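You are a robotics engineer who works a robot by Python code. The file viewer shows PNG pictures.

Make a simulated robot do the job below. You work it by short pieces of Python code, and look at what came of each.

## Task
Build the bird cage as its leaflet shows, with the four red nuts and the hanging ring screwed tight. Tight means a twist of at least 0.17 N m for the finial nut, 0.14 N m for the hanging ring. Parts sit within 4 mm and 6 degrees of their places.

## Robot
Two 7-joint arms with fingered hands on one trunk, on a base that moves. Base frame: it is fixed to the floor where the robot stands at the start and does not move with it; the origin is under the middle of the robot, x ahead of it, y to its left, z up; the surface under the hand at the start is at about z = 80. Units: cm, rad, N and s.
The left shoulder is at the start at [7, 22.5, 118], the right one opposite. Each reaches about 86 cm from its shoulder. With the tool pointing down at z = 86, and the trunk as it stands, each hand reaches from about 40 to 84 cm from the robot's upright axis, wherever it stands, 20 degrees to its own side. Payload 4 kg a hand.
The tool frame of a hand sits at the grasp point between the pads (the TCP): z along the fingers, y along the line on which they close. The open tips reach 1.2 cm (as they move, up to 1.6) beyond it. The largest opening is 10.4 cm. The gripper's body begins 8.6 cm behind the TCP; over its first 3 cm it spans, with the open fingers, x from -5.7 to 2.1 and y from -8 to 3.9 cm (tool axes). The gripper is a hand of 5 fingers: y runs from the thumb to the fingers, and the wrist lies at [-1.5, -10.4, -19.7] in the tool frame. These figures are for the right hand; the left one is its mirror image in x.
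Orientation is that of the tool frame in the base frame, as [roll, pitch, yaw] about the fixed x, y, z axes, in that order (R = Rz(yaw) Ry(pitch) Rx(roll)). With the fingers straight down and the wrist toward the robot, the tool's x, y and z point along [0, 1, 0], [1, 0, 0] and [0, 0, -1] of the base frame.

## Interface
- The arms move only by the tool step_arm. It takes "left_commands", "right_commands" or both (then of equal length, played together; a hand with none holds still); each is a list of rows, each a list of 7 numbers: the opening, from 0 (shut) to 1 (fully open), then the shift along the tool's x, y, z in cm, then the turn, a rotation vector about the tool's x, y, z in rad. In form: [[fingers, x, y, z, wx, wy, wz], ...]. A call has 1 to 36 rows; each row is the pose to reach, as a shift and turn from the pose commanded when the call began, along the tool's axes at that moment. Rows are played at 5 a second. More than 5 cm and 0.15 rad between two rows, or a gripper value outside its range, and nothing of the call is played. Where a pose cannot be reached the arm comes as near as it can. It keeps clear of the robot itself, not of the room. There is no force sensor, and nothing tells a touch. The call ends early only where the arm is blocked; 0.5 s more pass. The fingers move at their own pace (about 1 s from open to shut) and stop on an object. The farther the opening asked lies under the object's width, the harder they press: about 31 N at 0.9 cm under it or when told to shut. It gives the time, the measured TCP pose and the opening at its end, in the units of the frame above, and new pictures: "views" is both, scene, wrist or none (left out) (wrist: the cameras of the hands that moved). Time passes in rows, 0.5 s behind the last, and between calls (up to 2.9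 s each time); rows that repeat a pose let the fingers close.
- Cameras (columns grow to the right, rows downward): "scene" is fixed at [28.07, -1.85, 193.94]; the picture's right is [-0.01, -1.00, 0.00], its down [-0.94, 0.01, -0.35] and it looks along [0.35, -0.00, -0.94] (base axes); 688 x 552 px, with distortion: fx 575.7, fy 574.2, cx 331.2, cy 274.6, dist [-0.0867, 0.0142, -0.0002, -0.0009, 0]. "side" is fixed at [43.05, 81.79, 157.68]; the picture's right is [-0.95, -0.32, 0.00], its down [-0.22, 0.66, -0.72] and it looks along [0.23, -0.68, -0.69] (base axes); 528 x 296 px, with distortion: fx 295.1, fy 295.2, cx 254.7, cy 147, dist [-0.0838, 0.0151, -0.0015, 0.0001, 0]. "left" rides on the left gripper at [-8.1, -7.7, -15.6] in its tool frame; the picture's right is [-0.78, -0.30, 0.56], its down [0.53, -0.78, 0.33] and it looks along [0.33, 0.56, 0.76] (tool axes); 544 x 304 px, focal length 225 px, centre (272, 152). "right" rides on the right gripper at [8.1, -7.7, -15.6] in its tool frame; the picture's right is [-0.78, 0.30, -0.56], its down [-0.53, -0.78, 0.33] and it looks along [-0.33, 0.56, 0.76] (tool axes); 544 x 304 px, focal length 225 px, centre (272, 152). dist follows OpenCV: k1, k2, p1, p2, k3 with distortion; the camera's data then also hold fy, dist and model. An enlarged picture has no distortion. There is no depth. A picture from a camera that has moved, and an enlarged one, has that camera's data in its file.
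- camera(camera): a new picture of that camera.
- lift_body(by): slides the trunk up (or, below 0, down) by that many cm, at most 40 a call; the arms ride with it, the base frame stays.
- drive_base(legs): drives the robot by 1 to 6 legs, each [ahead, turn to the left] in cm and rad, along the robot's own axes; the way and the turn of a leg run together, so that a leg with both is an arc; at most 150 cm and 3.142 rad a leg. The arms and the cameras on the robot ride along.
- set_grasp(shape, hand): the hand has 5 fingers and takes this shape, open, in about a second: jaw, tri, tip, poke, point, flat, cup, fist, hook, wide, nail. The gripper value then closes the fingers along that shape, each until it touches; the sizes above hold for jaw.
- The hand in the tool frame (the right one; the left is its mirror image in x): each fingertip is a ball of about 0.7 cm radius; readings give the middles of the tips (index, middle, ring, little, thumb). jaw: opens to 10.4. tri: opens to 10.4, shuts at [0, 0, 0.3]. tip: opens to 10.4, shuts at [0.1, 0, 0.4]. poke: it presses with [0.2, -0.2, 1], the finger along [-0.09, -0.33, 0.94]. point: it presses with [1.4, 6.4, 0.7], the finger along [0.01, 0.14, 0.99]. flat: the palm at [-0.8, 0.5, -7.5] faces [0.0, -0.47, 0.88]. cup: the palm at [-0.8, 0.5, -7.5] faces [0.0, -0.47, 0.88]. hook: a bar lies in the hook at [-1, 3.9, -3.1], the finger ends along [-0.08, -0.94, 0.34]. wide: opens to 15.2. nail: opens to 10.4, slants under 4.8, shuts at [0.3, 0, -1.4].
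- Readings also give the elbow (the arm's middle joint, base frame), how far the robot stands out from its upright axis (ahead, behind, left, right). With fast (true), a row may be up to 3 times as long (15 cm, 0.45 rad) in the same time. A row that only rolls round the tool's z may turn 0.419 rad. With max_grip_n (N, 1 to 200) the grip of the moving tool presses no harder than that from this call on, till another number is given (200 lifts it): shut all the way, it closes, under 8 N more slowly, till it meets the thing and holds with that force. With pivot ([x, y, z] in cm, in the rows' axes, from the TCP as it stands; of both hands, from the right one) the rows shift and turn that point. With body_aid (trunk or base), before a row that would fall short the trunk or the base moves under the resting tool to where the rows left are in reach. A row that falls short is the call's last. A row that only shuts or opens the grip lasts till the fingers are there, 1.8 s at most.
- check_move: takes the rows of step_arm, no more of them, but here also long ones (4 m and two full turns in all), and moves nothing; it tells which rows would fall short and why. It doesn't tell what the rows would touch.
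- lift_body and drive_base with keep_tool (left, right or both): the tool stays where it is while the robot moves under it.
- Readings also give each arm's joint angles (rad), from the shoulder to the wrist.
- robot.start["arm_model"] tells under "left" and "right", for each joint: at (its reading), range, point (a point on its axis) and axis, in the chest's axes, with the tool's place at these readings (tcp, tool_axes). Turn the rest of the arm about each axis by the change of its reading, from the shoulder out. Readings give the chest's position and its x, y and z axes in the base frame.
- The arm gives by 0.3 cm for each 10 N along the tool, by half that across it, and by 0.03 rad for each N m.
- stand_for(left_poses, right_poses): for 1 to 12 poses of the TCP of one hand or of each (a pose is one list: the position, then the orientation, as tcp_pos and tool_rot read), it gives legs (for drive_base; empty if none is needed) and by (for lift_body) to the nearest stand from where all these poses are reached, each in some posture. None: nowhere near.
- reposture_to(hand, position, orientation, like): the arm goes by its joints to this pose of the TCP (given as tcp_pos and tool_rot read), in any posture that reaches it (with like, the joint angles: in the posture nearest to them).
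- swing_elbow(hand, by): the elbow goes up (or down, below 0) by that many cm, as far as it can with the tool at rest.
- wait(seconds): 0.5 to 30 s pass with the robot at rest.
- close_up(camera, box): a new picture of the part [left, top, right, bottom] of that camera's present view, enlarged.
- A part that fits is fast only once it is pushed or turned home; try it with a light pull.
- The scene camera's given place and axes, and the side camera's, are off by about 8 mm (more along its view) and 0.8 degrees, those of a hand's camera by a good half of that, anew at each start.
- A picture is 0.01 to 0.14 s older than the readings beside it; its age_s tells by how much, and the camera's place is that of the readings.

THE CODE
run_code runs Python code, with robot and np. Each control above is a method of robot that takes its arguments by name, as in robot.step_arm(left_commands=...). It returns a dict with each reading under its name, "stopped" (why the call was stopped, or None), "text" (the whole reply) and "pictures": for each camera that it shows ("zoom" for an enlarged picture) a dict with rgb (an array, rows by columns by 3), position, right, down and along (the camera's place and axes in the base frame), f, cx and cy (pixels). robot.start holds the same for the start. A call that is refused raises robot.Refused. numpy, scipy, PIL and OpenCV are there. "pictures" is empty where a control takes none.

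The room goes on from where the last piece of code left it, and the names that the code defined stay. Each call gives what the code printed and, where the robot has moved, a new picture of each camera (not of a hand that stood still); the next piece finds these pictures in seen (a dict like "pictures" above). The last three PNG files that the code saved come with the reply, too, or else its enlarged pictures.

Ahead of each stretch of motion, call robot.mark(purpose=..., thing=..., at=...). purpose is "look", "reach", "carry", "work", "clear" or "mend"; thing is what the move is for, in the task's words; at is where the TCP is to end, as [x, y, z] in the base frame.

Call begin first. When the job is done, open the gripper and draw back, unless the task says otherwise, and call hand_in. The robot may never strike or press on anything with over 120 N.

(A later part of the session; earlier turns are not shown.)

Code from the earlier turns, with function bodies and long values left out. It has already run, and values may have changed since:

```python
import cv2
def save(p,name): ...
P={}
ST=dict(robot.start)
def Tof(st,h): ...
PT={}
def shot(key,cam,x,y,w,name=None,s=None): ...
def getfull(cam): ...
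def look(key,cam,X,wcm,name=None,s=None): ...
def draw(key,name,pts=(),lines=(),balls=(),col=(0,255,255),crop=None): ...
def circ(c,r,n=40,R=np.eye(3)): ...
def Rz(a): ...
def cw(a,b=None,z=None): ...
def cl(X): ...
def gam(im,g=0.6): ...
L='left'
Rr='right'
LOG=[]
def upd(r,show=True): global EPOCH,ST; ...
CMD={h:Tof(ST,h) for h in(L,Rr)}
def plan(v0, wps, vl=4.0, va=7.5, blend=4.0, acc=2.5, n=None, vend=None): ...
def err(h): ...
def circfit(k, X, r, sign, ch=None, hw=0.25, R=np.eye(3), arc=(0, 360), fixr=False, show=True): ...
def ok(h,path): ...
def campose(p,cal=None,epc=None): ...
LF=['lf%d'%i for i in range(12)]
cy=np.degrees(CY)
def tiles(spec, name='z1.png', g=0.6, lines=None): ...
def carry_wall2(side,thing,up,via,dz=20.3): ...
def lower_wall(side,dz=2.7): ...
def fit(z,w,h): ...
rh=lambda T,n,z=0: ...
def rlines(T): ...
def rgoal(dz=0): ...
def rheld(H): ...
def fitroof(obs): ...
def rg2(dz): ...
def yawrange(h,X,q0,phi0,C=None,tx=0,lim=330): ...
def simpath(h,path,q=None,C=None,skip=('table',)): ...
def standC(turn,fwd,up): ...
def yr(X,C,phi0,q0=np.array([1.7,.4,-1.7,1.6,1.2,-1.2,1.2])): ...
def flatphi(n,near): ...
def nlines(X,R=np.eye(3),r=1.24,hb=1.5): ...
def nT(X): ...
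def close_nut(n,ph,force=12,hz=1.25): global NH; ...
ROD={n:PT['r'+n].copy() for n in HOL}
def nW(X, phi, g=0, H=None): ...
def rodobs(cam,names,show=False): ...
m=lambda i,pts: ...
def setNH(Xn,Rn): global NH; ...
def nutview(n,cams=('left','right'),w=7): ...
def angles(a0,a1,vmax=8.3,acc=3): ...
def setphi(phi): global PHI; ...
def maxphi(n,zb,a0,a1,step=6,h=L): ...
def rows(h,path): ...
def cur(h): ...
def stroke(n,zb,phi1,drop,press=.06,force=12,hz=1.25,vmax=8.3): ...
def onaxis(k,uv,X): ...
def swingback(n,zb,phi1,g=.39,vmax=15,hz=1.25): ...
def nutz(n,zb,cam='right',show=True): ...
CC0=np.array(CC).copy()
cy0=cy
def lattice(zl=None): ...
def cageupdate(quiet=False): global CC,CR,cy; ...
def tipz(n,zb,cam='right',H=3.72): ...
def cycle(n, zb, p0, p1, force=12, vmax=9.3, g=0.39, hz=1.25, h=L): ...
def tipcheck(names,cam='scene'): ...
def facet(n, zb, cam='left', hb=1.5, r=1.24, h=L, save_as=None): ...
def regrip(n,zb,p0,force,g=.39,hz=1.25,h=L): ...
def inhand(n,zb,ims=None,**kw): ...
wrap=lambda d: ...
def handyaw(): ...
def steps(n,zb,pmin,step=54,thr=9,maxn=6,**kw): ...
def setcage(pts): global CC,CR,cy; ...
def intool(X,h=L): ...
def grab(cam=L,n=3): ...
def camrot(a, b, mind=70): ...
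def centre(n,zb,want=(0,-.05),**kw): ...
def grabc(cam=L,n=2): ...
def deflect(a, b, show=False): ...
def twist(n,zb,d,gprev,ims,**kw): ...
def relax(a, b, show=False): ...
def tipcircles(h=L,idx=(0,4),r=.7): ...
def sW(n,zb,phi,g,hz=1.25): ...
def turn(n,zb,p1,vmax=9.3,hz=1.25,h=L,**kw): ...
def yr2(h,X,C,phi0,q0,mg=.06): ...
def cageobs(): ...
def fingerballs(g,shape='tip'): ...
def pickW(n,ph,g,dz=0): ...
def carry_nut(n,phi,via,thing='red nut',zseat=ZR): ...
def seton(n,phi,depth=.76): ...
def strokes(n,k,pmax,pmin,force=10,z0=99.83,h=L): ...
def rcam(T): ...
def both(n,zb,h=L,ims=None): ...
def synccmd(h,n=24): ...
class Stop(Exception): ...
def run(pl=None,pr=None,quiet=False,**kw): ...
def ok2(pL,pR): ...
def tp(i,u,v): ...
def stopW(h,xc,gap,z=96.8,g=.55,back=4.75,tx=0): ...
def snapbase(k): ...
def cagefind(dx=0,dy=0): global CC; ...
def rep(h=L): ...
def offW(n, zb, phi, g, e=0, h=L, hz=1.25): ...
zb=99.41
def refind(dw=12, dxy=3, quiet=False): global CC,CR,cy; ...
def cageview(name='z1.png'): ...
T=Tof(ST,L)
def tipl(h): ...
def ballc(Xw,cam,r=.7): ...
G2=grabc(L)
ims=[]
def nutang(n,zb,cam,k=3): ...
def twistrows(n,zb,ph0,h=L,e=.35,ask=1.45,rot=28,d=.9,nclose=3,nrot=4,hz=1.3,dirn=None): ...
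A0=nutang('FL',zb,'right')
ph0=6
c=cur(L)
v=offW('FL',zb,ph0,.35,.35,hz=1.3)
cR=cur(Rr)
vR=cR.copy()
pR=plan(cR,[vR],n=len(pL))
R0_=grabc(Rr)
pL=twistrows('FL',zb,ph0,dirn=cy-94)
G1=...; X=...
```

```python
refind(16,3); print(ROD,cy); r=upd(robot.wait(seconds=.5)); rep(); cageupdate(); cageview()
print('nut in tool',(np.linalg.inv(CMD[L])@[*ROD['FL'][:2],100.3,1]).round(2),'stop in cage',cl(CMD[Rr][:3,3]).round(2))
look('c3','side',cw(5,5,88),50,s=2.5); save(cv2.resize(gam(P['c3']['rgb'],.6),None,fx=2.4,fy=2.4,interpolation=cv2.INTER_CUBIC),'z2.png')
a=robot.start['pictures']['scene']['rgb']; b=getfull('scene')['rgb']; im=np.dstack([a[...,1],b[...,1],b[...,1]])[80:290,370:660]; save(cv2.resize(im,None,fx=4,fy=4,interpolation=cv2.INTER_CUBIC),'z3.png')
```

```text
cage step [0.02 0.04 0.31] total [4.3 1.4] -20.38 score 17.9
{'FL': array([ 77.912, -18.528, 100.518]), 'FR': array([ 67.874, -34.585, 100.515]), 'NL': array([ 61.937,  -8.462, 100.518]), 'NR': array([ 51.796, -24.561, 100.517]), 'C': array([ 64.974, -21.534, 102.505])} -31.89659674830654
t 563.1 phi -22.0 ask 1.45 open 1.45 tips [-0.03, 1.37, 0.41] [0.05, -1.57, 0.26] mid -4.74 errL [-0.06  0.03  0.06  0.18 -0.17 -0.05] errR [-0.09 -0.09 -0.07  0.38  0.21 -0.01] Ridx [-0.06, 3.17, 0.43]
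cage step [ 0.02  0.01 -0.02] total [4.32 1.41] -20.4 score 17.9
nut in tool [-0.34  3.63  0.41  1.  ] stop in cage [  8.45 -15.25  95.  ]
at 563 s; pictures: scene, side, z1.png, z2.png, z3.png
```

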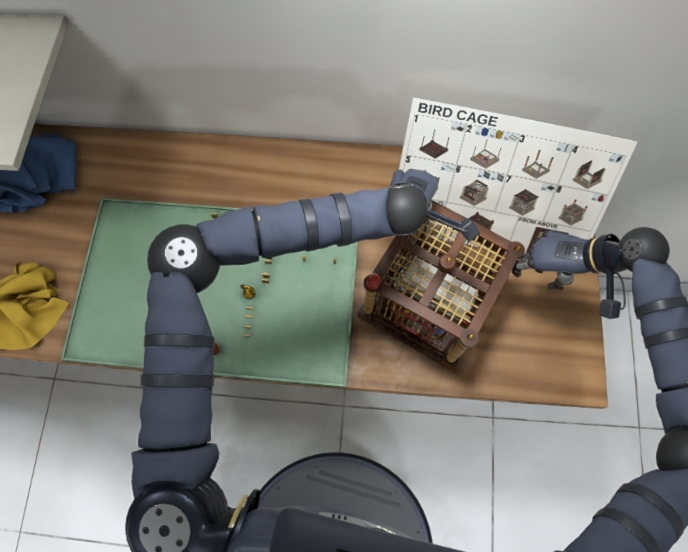

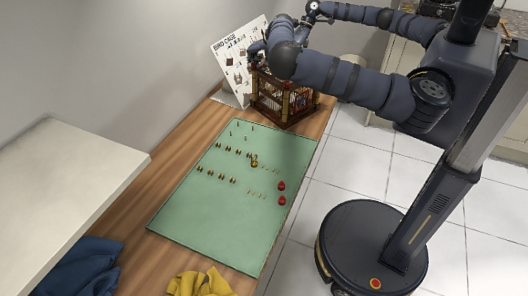

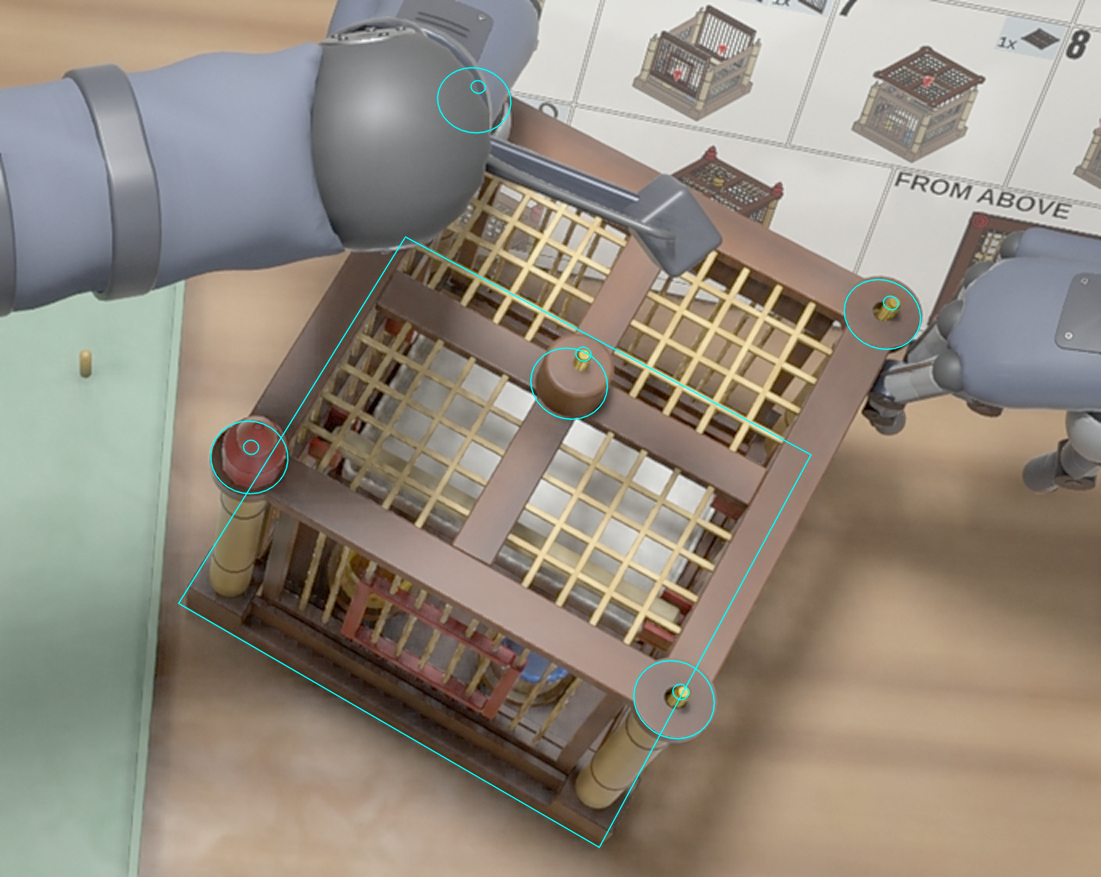

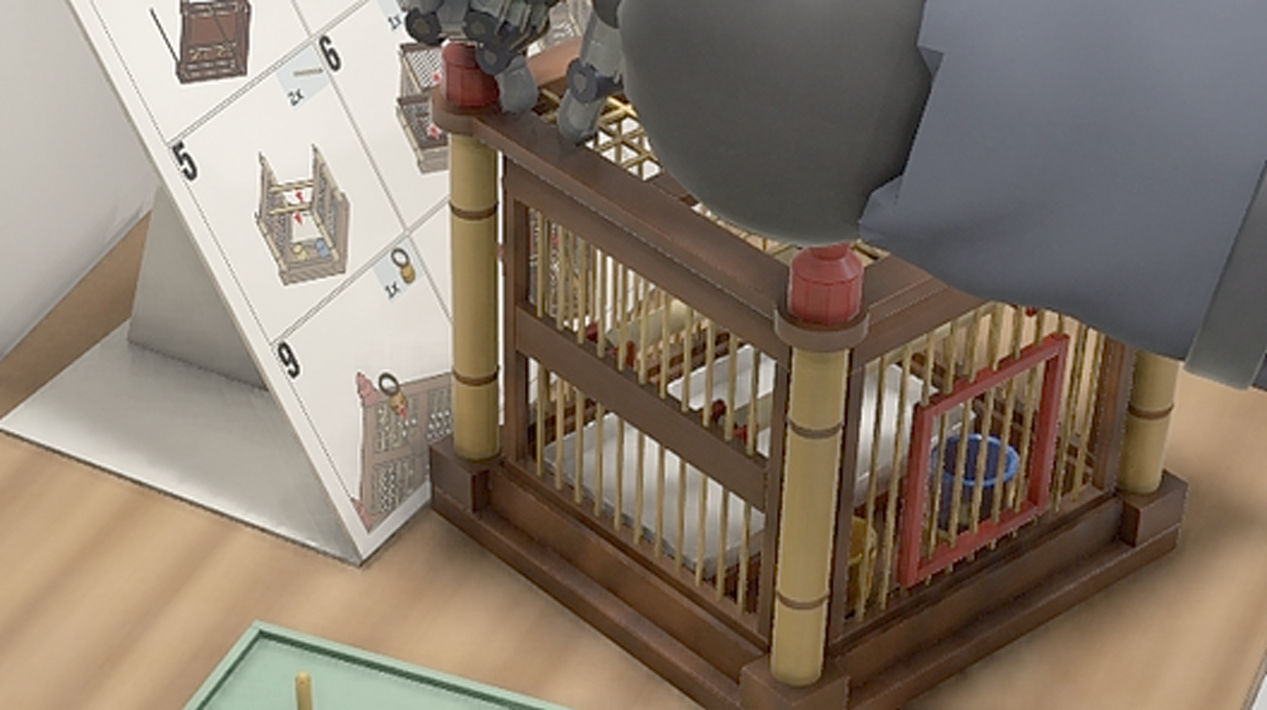

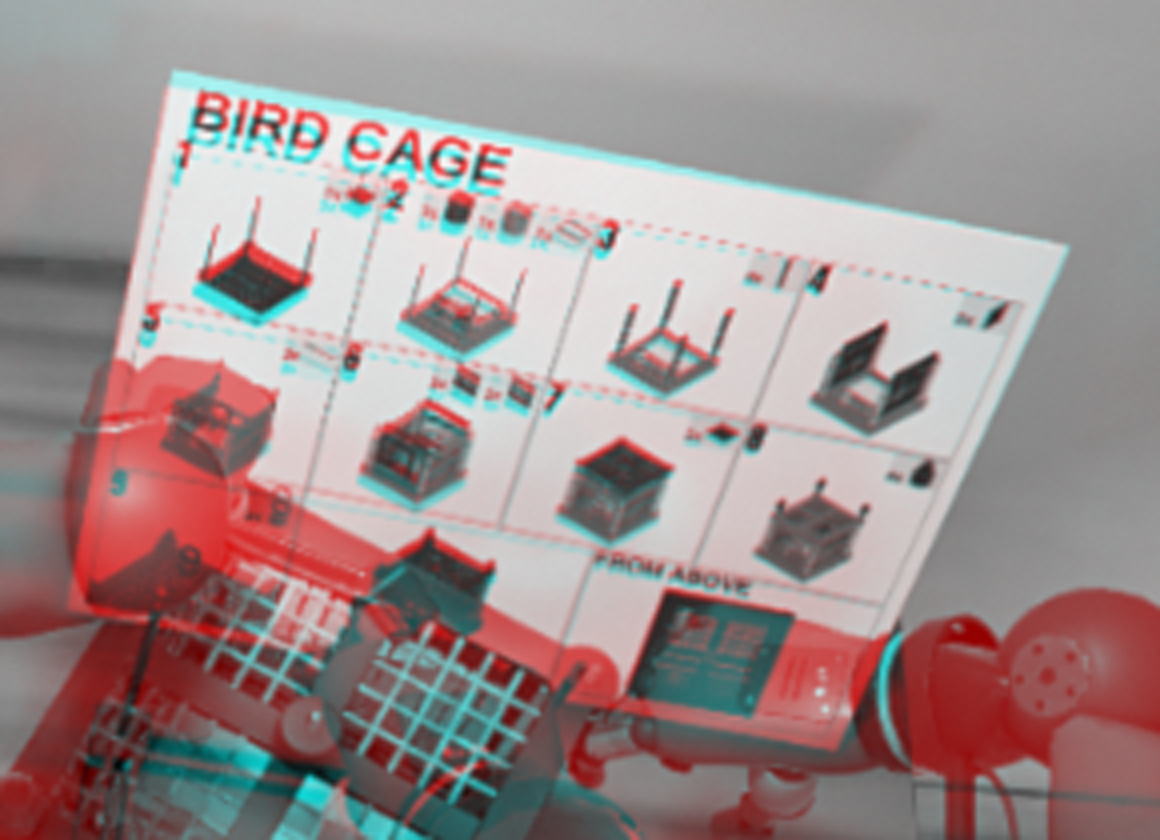

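```python
LF_old=list(LF); LF=[n for n in LF if not (PT[n][0]>74 and PT[n][1]<-12 and PT[n][2]>81)]; print(len(LF_old),len(LF))
zb=99.41; c=cur(L); ty=np.array([np.cos(np.radians(-22)),np.sin(np.radians(-22))])
a=c.copy(); a[:2]-=.45*ty; b=a.copy(); b[2]=104.9; v=offW('FL',zb,-20,.39,0,hz=5.4)
pL=np.vstack([[a],plan(a,[b,v],vl=2,blend=.7,acc=1.5)]); k=np.where(pL[:,2]<104.2)[0]; pL[k,6]=c[6]
c=cur(Rr); v=c.copy(); v[:2]+=CR[:2,:2]@[-2.2,-1.6]; a=c.copy(); a[:2]+=CR[:2,:2]@[-.6,-1]; pR=plan(c,[a,v],vl=1,n=len(pL))
print(pL.round(1))
robot.mark(purpose='mend',thing='bird cage',at=[72.5,-16.5,100.7])
if ok2(pL,pR):
    run(pL,pR,quiet=True); rep(); cageupdate(); ims=[]; both('FL',zb,ims=ims); save(np.hstack(ims),'z1.png'); print(nutang('FL',zb,'right'),nutang('FL',zb,'left'))
```

```text
12 0
[[ 74.3 -16.7 100.7 -22.    0.    0.    0.1]
 [ 74.3 -16.7 101.6 -22.    0.    0.    0.1]
 [ 74.3 -16.7 103.3 -22.    0.    0.    0.1]
 [ 74.7 -16.9 104.9 -21.8   0.    0.    0.2]
 [ 76.2 -17.6 104.9 -21.    0.    0.    0.3]
 [ 77.5 -18.3 104.8 -20.3   0.    0.    0.4]
 [ 78.  -18.5 104.8 -20.    0.    0.    0.4]]
t 565.0 phi -20.0 ask 4.06 open 3.73 tips [0.01, 2.74, 0.46] [-0.06, -2.83, 0.3] mid -4.74 errL [ 0.09 -0.04 -0.17  0.26  0.37 -0.27] errR [-0.03 -0.11  0.06  0.12  0.2   0.05] Ridx [-0.02, 3.31, 0.39]
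cage step [-0.   -0.    0.01] total [4.32 1.41] -20.39 score 18.2
phi -20 own (np.float64(12.8), np.float64(0.25), [0.26, -0.06]) other (np.float64(16.1), np.float64(0.49), [-0.03, -0.18]) inhand 32.8 0.1 err [ 0.09 -0.04 -0.17  0.26  0.37 -0.27] [[0.01, 2.74], [-0.06, -2.83]]
(np.float64(16.1), np.float64(12.0), np.float64(0.49)) (np.float64(12.8), np.float64(8.7), np.float64(0.25))
at 565 s; pictures: scene, right, left, side, z1.png
```

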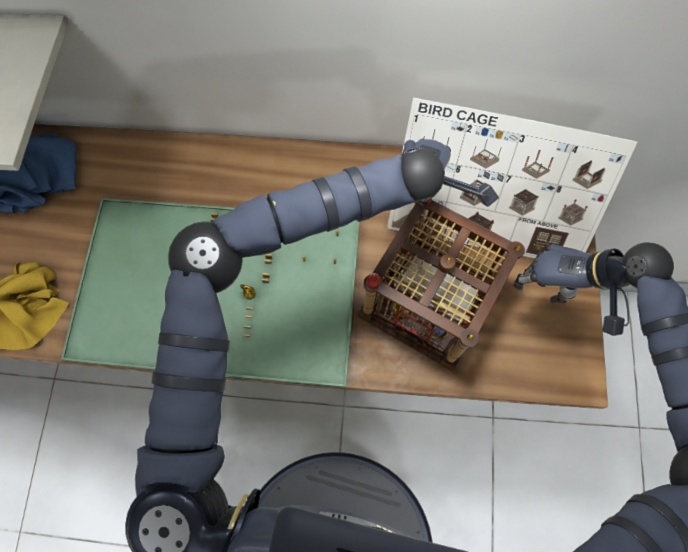

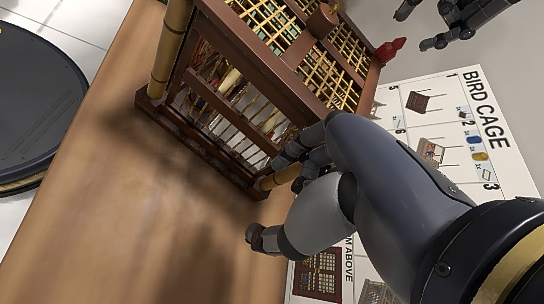

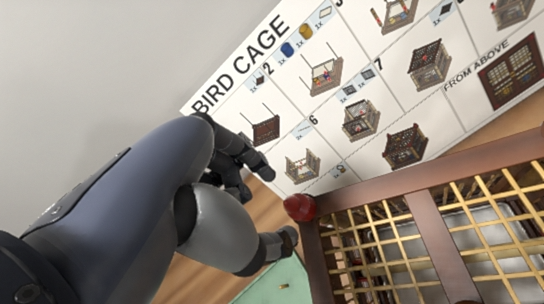

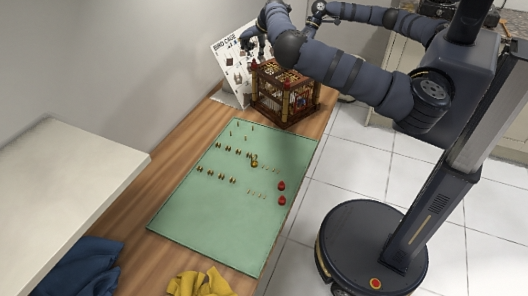

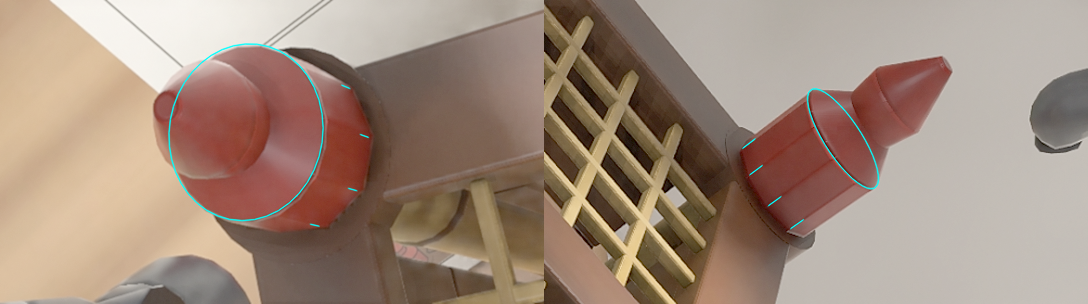

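```python
ph=-3; v=offW('FL',zb,ph,.39,0,hz=1.3); c=cur(L); top=v.copy(); top[2]=103.2; top[3]=-8
u=np.array([np.cos(np.radians(ph)),np.sin(np.radians(ph))]); w=v.copy(); w[:2]-=u*1.9
w2=w.copy(); w2[:2]+=2.2*np.array([np.cos(np.radians(160)),np.sin(np.radians(160))]); w2[3]+=3
pL=np.vstack([plan(c,[top,v],vl=1.6,va=7,blend=1,acc=1.5),plan(v,[w,w2],vl=.6,blend=.4,acc=1.5)])
G0=grabc(L); F0=ROD['FL'].copy()
if ok(L,pL):
    run(pL,quiet=True); rep(); refind(8,3); print('FL moved',(ROD['FL']-F0).round(2),'nut in tool',(np.linalg.inv(CMD[L])@[*ROD['FL'][:2],100.3,1]).round(2),nutang('FL',zb,'right'))
    X=np.array([*ROD['FL'][:2],99.41]); tiles([('right',X+[0,0,1.5],7),('left',X+[0,0,1],7)],lines=nlines(X))
```

```text
t 568.2 phi 0.0 ask 4.06 open 4.04 tips [0.03, 2.56, 0.33] [-0.06, -2.83, 0.3] mid -4.74 errL [ 0.31  0.15 -0.07 -0.17  0.03 -0.16] errR [ 0.1  -0.02 -0.1   0.14  0.25  0.05] Ridx [-0.02, 3.31, 0.39]
cage step [ 0.01  0.02 -0.04] total [1.73 1.42] -17.43 score 16.0
FL moved [-2.76  0.68  0.  ] nut in tool [-0.22  1.12  0.41  1.  ] (np.float64(19.0), np.float64(11.9), np.float64(0.43))
at 568 s; pictures: scene, left, side, z1.png
```

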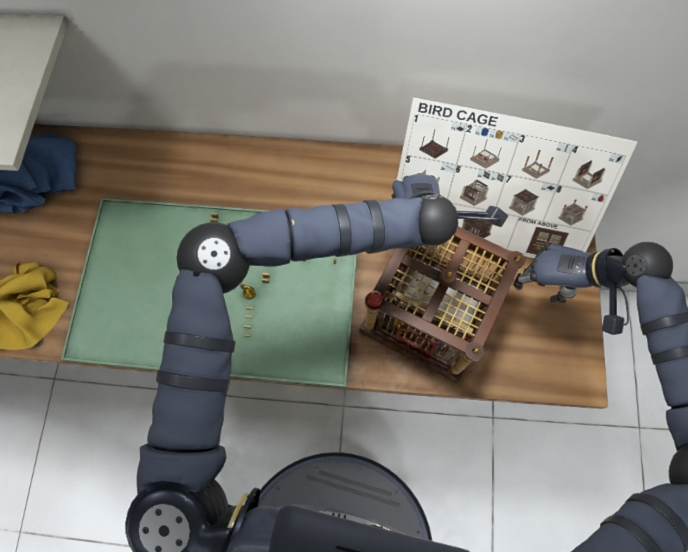

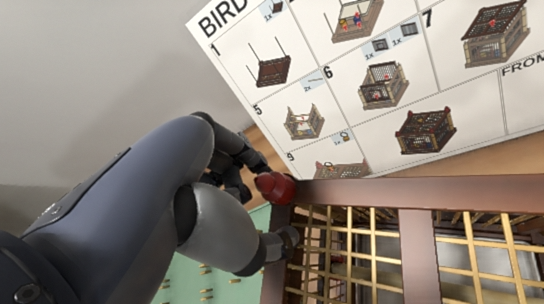

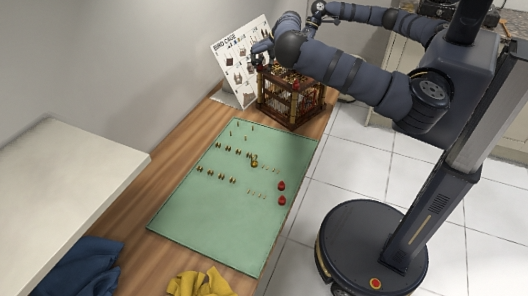

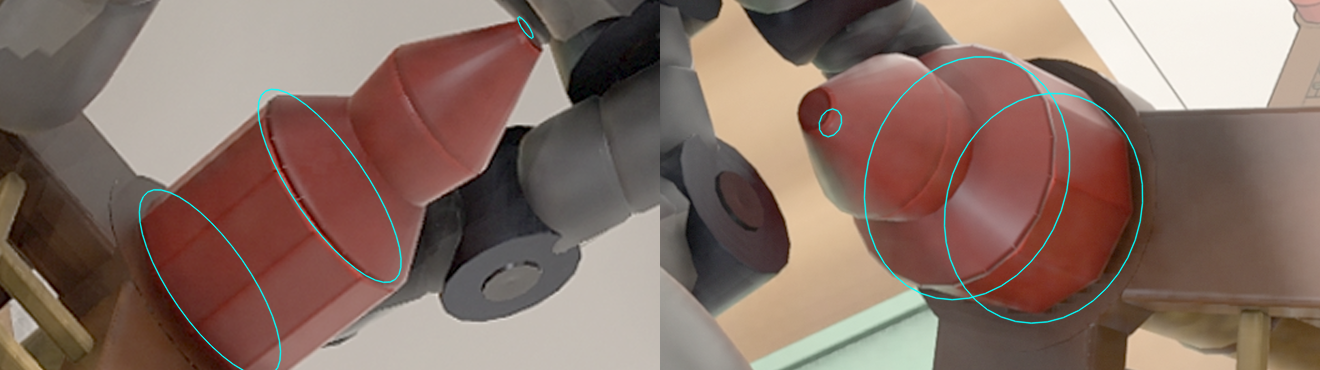

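```python
robot.mark(purpose='work',thing='red nut',at=[float(ROD['FL'][0]),float(ROD['FL'][1]),100.7])
ph=1.0; c=cur(L); v=offW('FL',zb,ph,.31,0,hz=1.3); m1=(c+v)/2; m1[6]=.39
run(pl=[m1,v,v],quiet=True); rep(); cageupdate()
def nutintool(n,zb,h=L,show=None):
    # nut's axis in the tool frame, from the hand's own camera: fit of the body's top edge and of the tip
    X=np.array([*ROD[n][:2],zb]); look('nt',h,X+[0,0,1.6],5.2,s=1); p=P['nt']; o=campose(p)[1]; a0=np.degrees(np.arctan2(*(o-X)[[1,0]]))
    T=Tof(ST,h); out=[]
    Xc,_,_=circfit('nt',X+[0,0,1.5],1.23,0,hw=.35,arc=(a0-70,a0+70),fixr=True,show=False)
    Xt,_,_=circfit('nt',Xc+[0,0,2.22],.2,0,hw=.15,fixr=True,show=False)
    if show: P['nt']['rgb']=gam(p['rgb'],.55); P['nt']['s']=2; save(draw('nt',None,lines=[circ(Xc,1.23,40),circ(Xt,.2,20)]+[ballc(x,h) for x in tipl(h)]),show)
    return [(np.linalg.inv(T)@[*x,1])[:2].round(2) for x in(Xc,Xt)]
print('model',(np.linalg.inv(CMD[L])@[*ROD['FL'][:2],100.3,1]).round(2),'camera',nutintool('FL',zb,show='z1.png'),nutang('FL',zb,'right'),nutang('FL',zb,'left'))
for j,cam in enumerate(('right','side')):
    look('q',cam,[*ROD['FL'][:2],100.6],7,s=2); P['q']['rgb']=gam(P['q']['rgb'],.5); save(draw('q',None,lines=[ballc(x,cam) for x in tipl(L)]+[circ([*ROD['FL'][:2],100.91],1.24,40)]),'z%d.png'%(j+2))
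```

```text
t 569.4 phi 1.0 ask 3.22 open 2.76 tips [-0.09, 2.23, 0.36] [0.0, -2.43, 0.33] mid -4.83 errL [ 0.14  0.08  0.02 -0.06  0.32  0.04] errR [-0.02  0.01  0.06  0.12  0.2   0.05] Ridx [-0.02, 3.31, 0.39]
cage step [0.   0.   0.02] total [1.74 1.42] -17.41 score 16.8
model [-0.04 -0.08  0.41  1.  ] camera [array([-0.3 , -0.09]), array([-0.31, -0.08])] (np.float64(20.2), np.float64(13.1), np.float64(0.37)) (np.float64(17.1), np.float64(10.0), np.float64(0.29))
at 569 s; pictures: scene, left, side, z1.png, z2.png, z3.png
```

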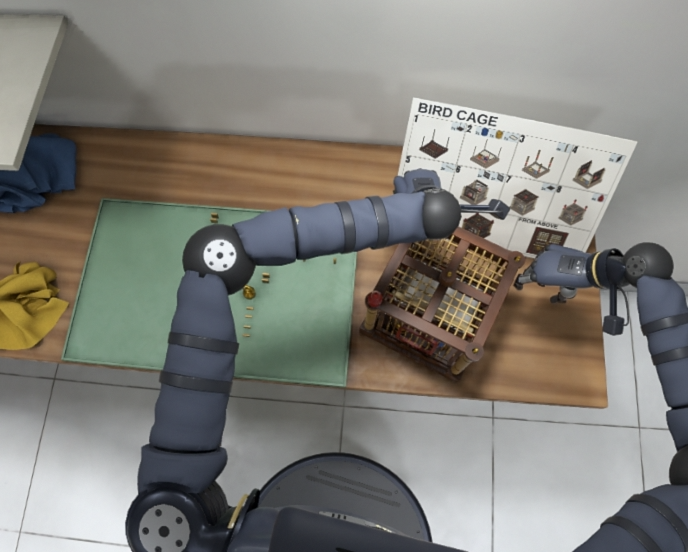

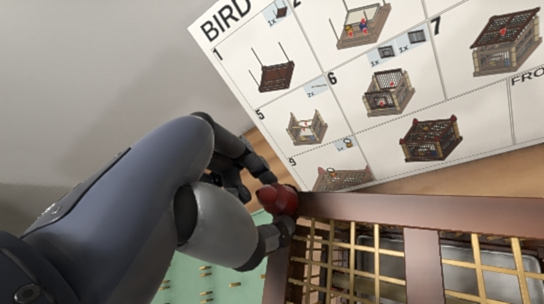

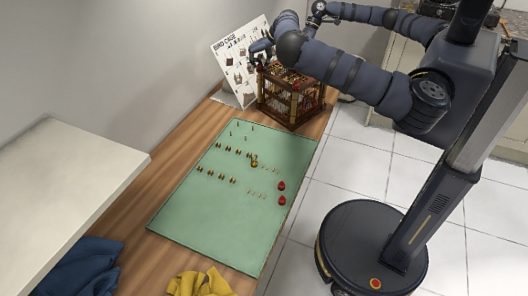

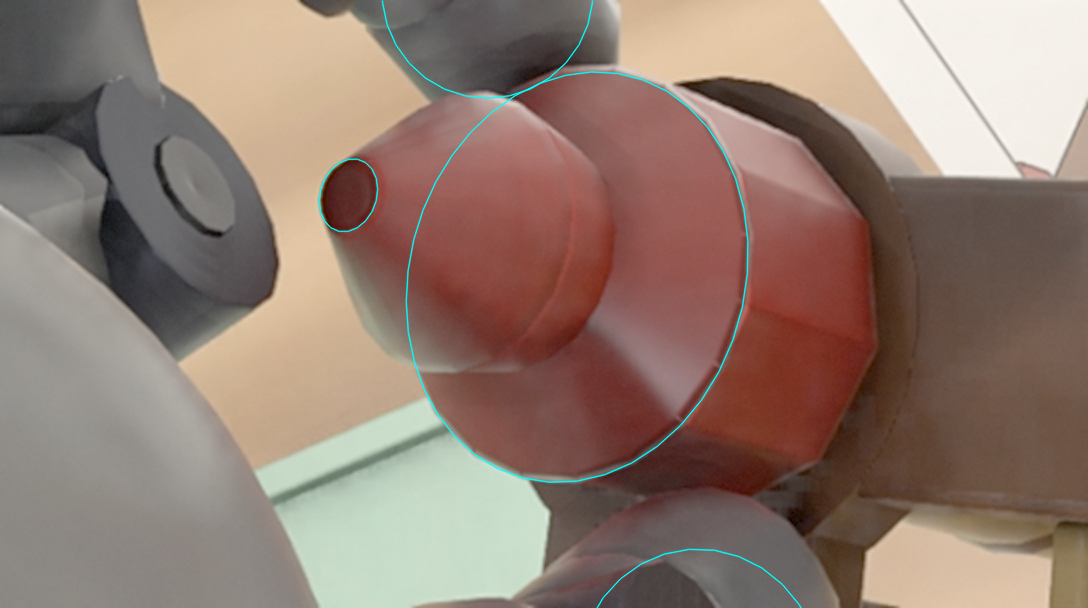

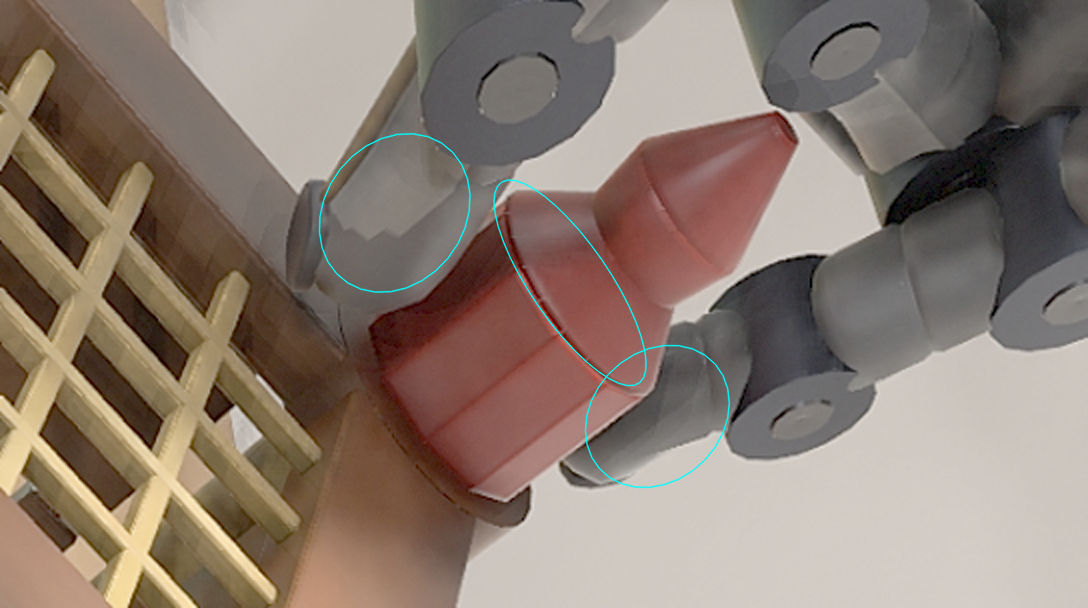

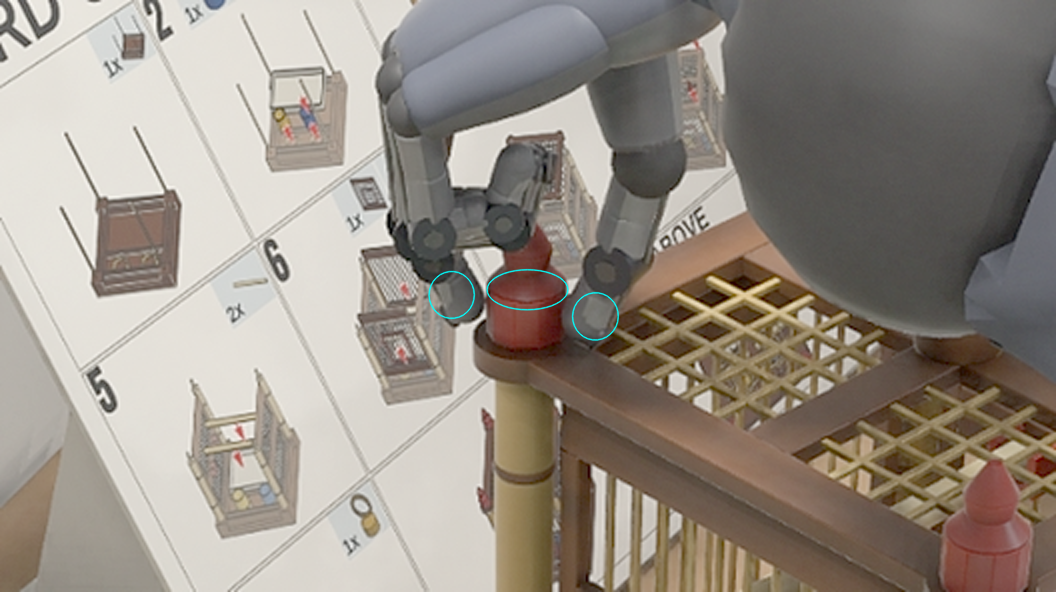

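```python
def tshift(v,dx,dy=0):
    a=np.radians(v[3]); w=v.copy(); w[:2]+=dx*np.array([-np.sin(a),np.cos(a)])+dy*np.array([np.cos(a),np.sin(a)]); return w
v=tshift(cur(L),-.26,0.03); run(pl=[v],quiet=True); print(nutintool('FL',zb)); G0=grabc(L); look('th0',L,tipl(L)[1],3.5,s=1)
x0=nutintool('FL',zb)[0]
if abs(x0[0]+.045)<.1:
    w=v.copy(); w[6]=1.7/10.4; run(pl=[w]*4,quiet=True); rep(); G1=grabc(L); cageupdate(); print('give',relax(G0,G1),nutintool('FL',zb,show='z1.png'),nutang('FL',zb,'right'))
    look('q','right',[*ROD['FL'][:2],100.6],7,s=2); P['q']['rgb']=gam(P['q']['rgb'],.5); save(draw('q',None,lines=[ballc(x,'right') for x in tipl(L)]+[circ([*ROD['FL'][:2],100.91],1.24,40)]),'z2.png')
```

```text
[array([ 0.13, -0.  ]), array([ 0.14, -0.01])]
at 570 s; pictures: scene, left, side, 3463_zoom.png, 3466_zoom.png, 3467_zoom.png
```

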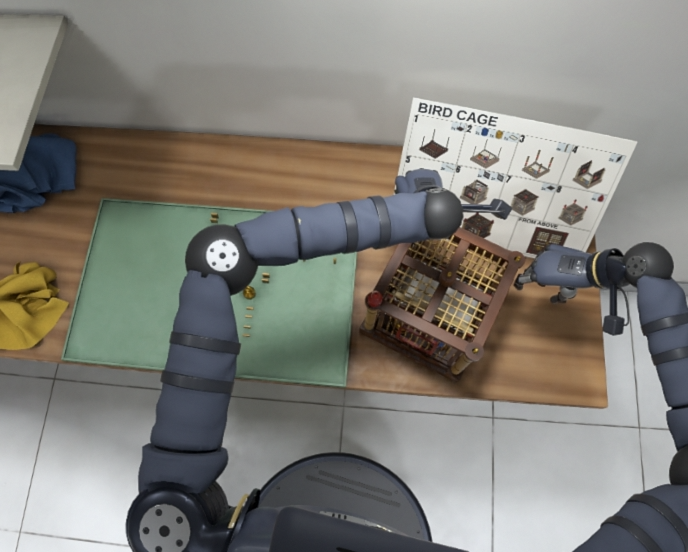

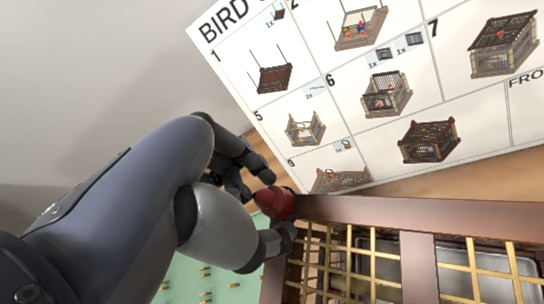

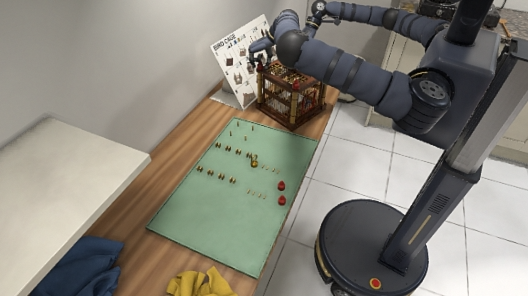

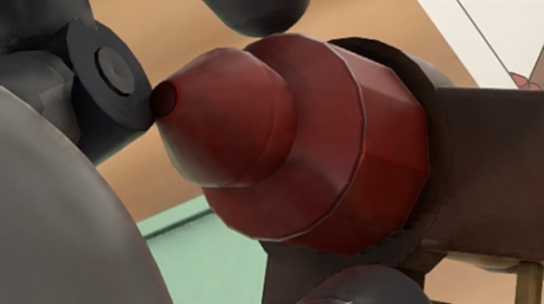

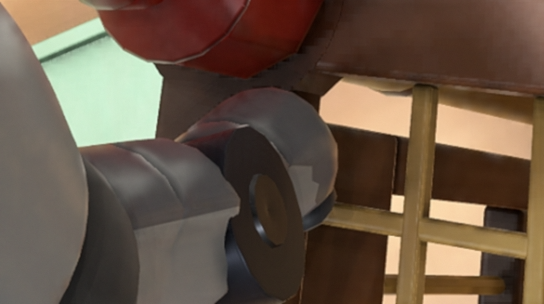

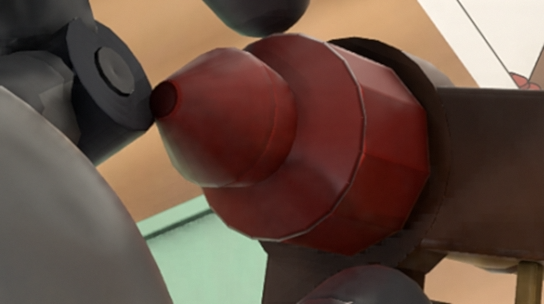

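```python
w=tshift(v,.08); w[6]=1.7/10.4; run(pl=[w]*4,quiet=True); rep(); G1=grabc(L); cageupdate(); print('give',relax(G0,G1),nutintool('FL',zb,show='z1.png'),nutang('FL',zb,'right'))
look('q','right',[*ROD['FL'][:2],100.6],7,s=2); P['q']['rgb']=gam(P['q']['rgb'],.5); save(draw('q',None,lines=[ballc(x,'right') for x in tipl(L)]+[circ([*ROD['FL'][:2],100.91],1.24,40)]),'z2.png')
```

```text
t 572.6 phi 1.0 ask 1.7 open 1.9 tips [-0.06, 1.6, 0.28] [0.07, -1.82, 0.27] mid -5.92 errL [ 0.08  0.14 -0.01 -0.06  0.2   0.04] errR [-0.09 -0.08 -0.07  0.14  0.25  0.05] Ridx [-0.02, 3.31, 0.39]
cage step [-0.   -0.    0.01] total [1.73 1.42] -17.4 score 16.8
give (array([ 0.062, -0.074,  0.099]), array([-0.038,  0.126,  0.144])) [array([-0.09,  0.01]), array([-0.1 ,  0.01])] (np.float64(22.4), np.float64(15.4), np.float64(0.41))
at 573 s; pictures: scene, left, side, z1.png, z2.png
```

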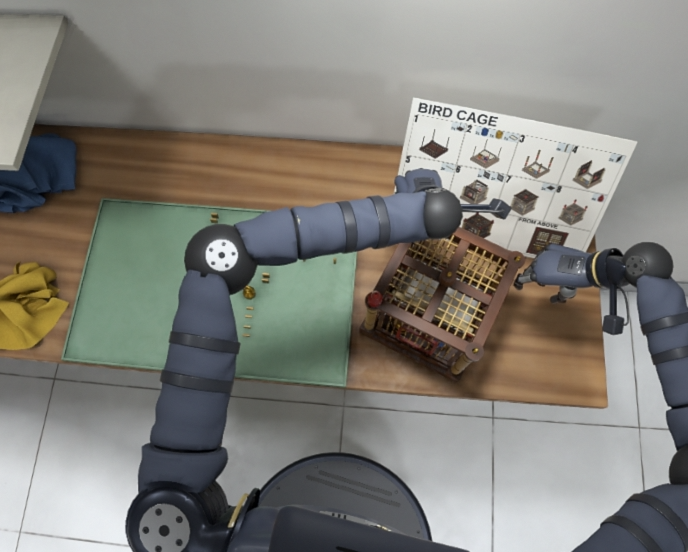

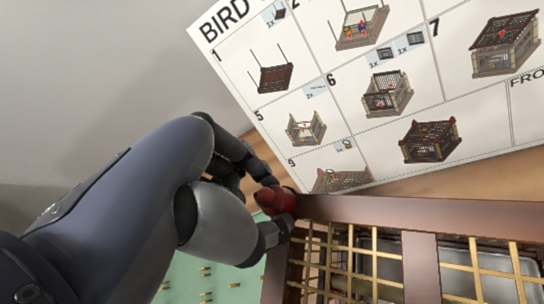

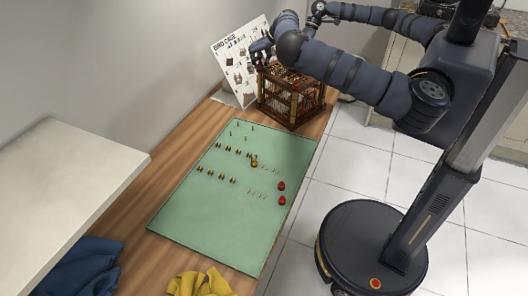

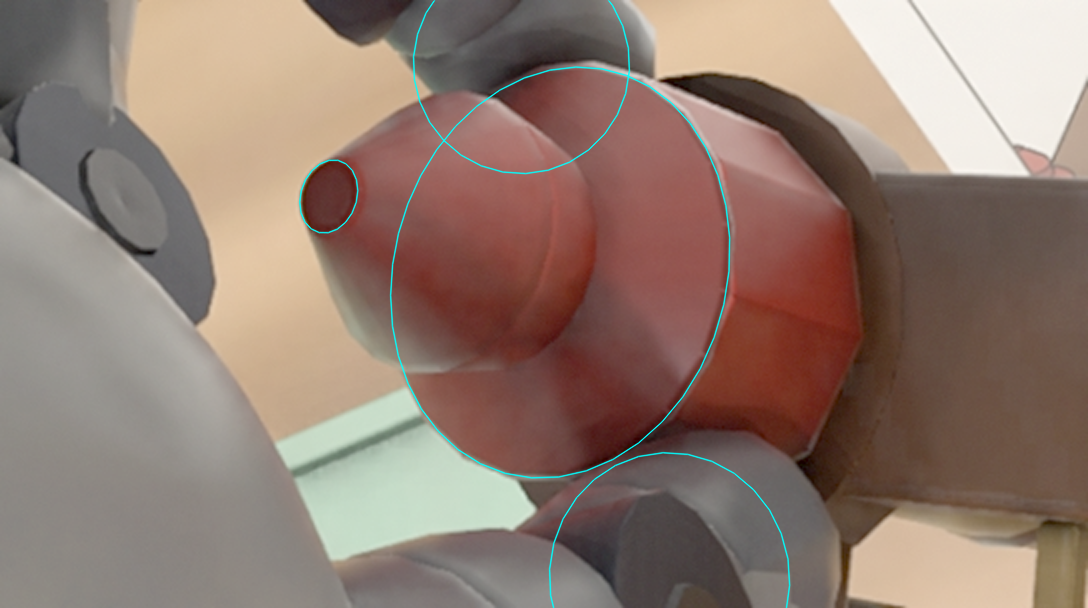

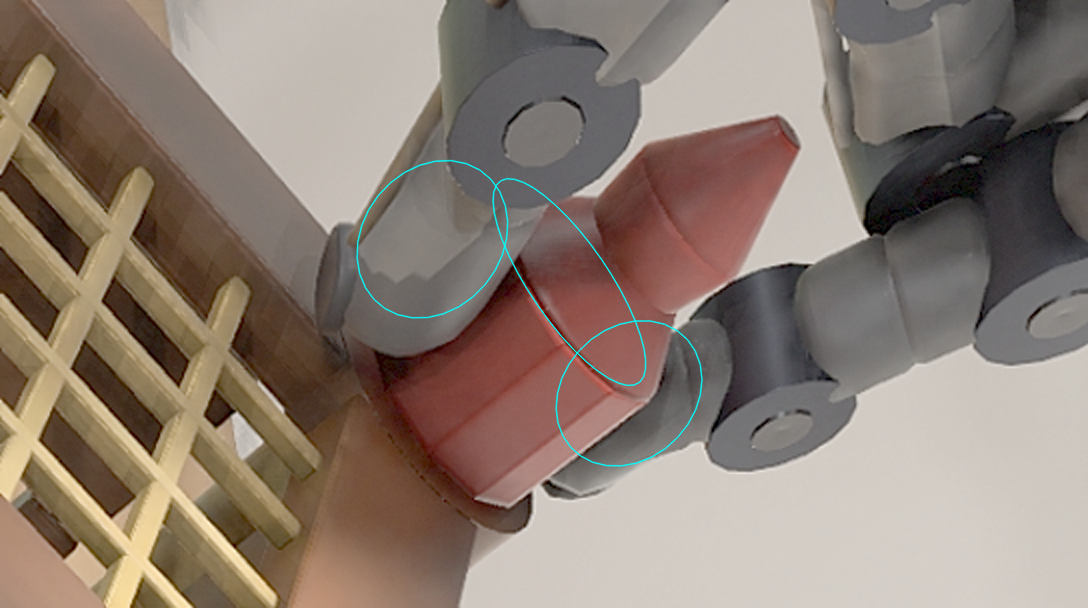

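```python
def rollabout(v,n,dphi):
    w=v.copy(); d=v[:2]-NUTXY; w[:2]=NUTXY+Rz(np.radians(dphi))[:2,:2]@d; w[3]+=dphi; return w
c=cur(L); NUTXY=(CMD[L]@[-.05,-.08,0,1])[:2]
def thumbpix(key):
    # hand-fixed crops of thumb and index
    shot(key,L,283,212,100,None,1); return gam(P[key]['rgb'],.55)
I0=thumbpix('t0'); A0=nutang('FL',zb,'right')
w=tshift(rollabout(c,'FL',-12),.08); w[2]+=.1
run(pl=[c+(w-c)*.5,w],quiet=True); rep(); G2=grabc(L); cageupdate(); print('give',relax(G1,G2),nutintool('FL',zb),A0,nutang('FL',zb,'right'))
I1=thumbpix('t1'); look('q','right',[*ROD['FL'][:2],100.6],7,s=1); save(np.vstack([np.hstack([I0,I1]),np.hstack([np.dstack([I0[...,1],I1[...,1],I1[...,1]]),gam(P['q']['rgb'],.5)])]),'z1.png')
```

```text
t 573.5 phi -11.0 ask 1.7 open 2.11 tips [-0.1, 1.58, 0.33] [-0.1, -1.64, 0.15] mid -5.92 errL [ 0.05  0.11 -0.11  0.24  0.05 -0.1 ] errR [-0.08 -0.1  -0.1   0.14  0.25  0.05] Ridx [-0.02, 3.31, 0.39]
cage step [ 0.   -0.   -0.03] total [1.74 1.42] -17.43 score 17.9
give (array([ 1.442,  0.449, -0.411]), array([ 0.098, -0.145,  0.14 ])) [array([-0.18, -0.09]), array([-0.21, -0.14])] (np.float64(22.5), np.float64(15.4), np.float64(0.4)) (np.float64(13.0), np.float64(5.9), np.float64(0.44))
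at 573 s; pictures: scene, left, side, z1.png
```

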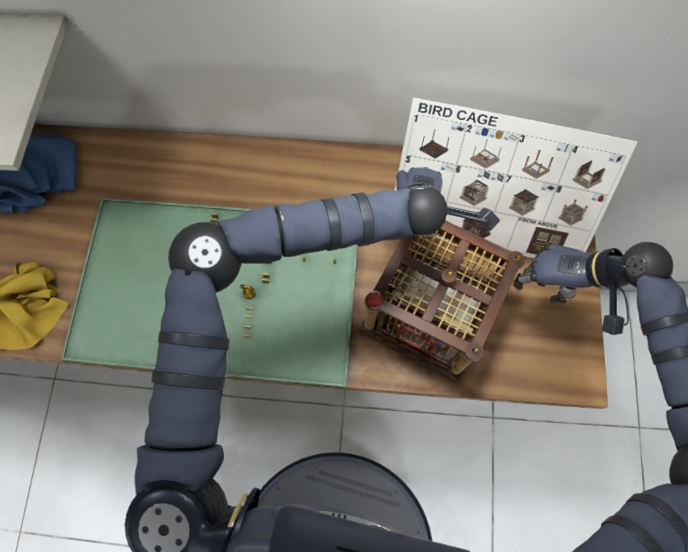

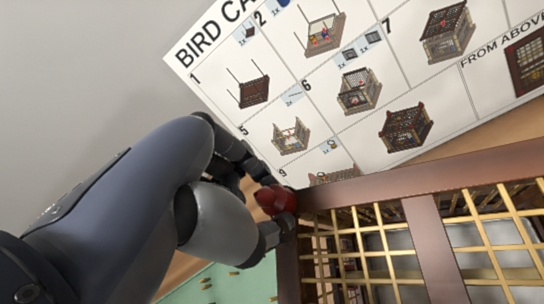

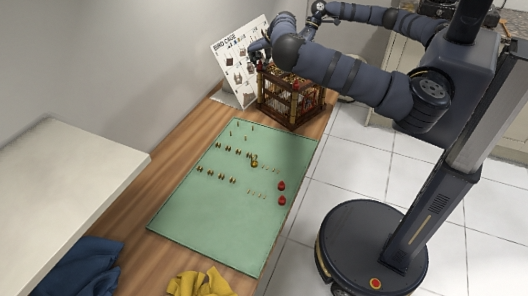

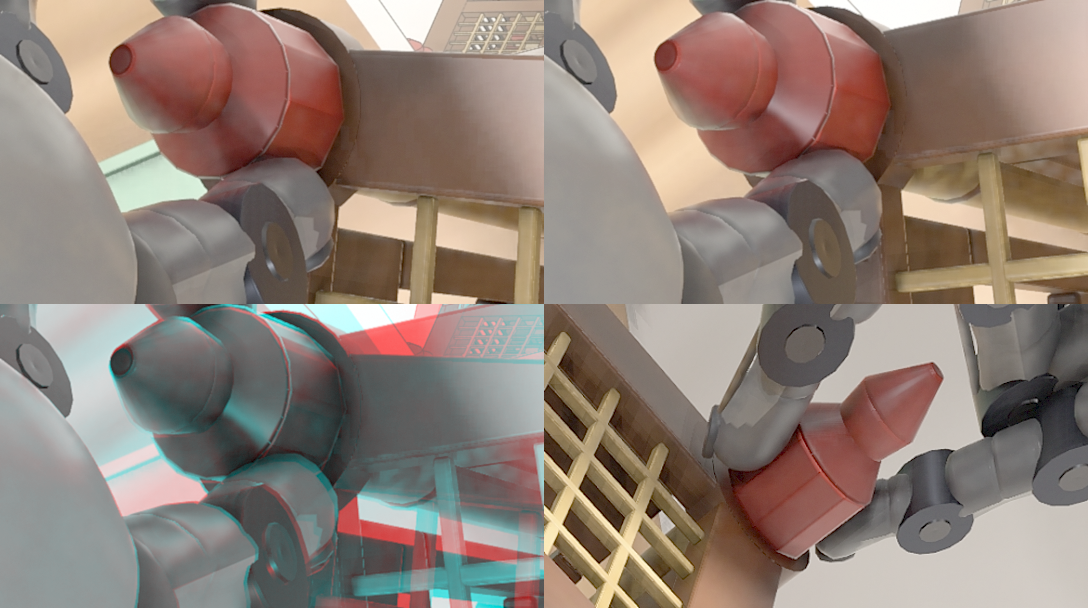

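```python
def tw(n,dphi,dx=0,dy=0,h=L,vmax=8,ims=None,cam=None):
    o=Rr if h==L else L; c=cur(h); A=angles(0,dphi,vmax,1.5)
    p=[tshift(rollabout(c,n,a),dx*a/dphi,dy*a/dphi) for a in A]
    run(**{'pl' if h==L else 'pr':p},quiet=True); cageupdate(True); x=nutintool(n,zb,h); a=nutang(n,zb,o,1); b=facet(n,zb,h)
    print('phi %.1f'%cur(h)[3],'nut other',a[0],a[2],'own',b[0],b[1],'inhand',round((a[0]-cur(h)[3])%36,1),round((b[0]-cur(h)[3])%36,1),'xy',x[0],'open',ST[h+'_opening'],'tips',ST[h+'_fingertips'][0],ST[h+'_fingertips'][4],'err',err(h).round(2),'cage',(CC-CC0)[:2].round(2),round(cy-cy0,2))
    if ims is not None:
        shot('t1',h,283 if h==L else 261,205,100,None,1); look('q',o,[*ROD[n][:2],100.6],7,s=1); ims+= [gam(P['t1']['rgb'],.55),gam(P['q']['rgb'],.5)]
    return (a[0]-cur(h)[3])%36,x[0]
def show(ims,name='z1.png'): save(np.vstack([np.hstack(ims[i:i+2]) for i in range(0,len(ims),2)]),name)
ims=[]; s,x=tw('FL',-16,dx=-.06,ims=ims)
if abs(wrap(s-24))<4 and abs(x[0]+.05)<.2: s,x=tw('FL',-16,ims=ims)
show(ims)
```

```text
phi -27.0 nut other 34.5 0.37 own 31.2 0.29 inhand 25.5 22.2 xy [ 0.2  -0.03] open 1.92 tips [-0.09, 1.53, 0.46] [0.04, -1.78, 0.28] err [ 0.04 -0.   -0.06  0.12 -0.02 -0.03] cage [1.74 1.42] -17.45
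at 575 s; pictures: scene, left, side, z1.png
```

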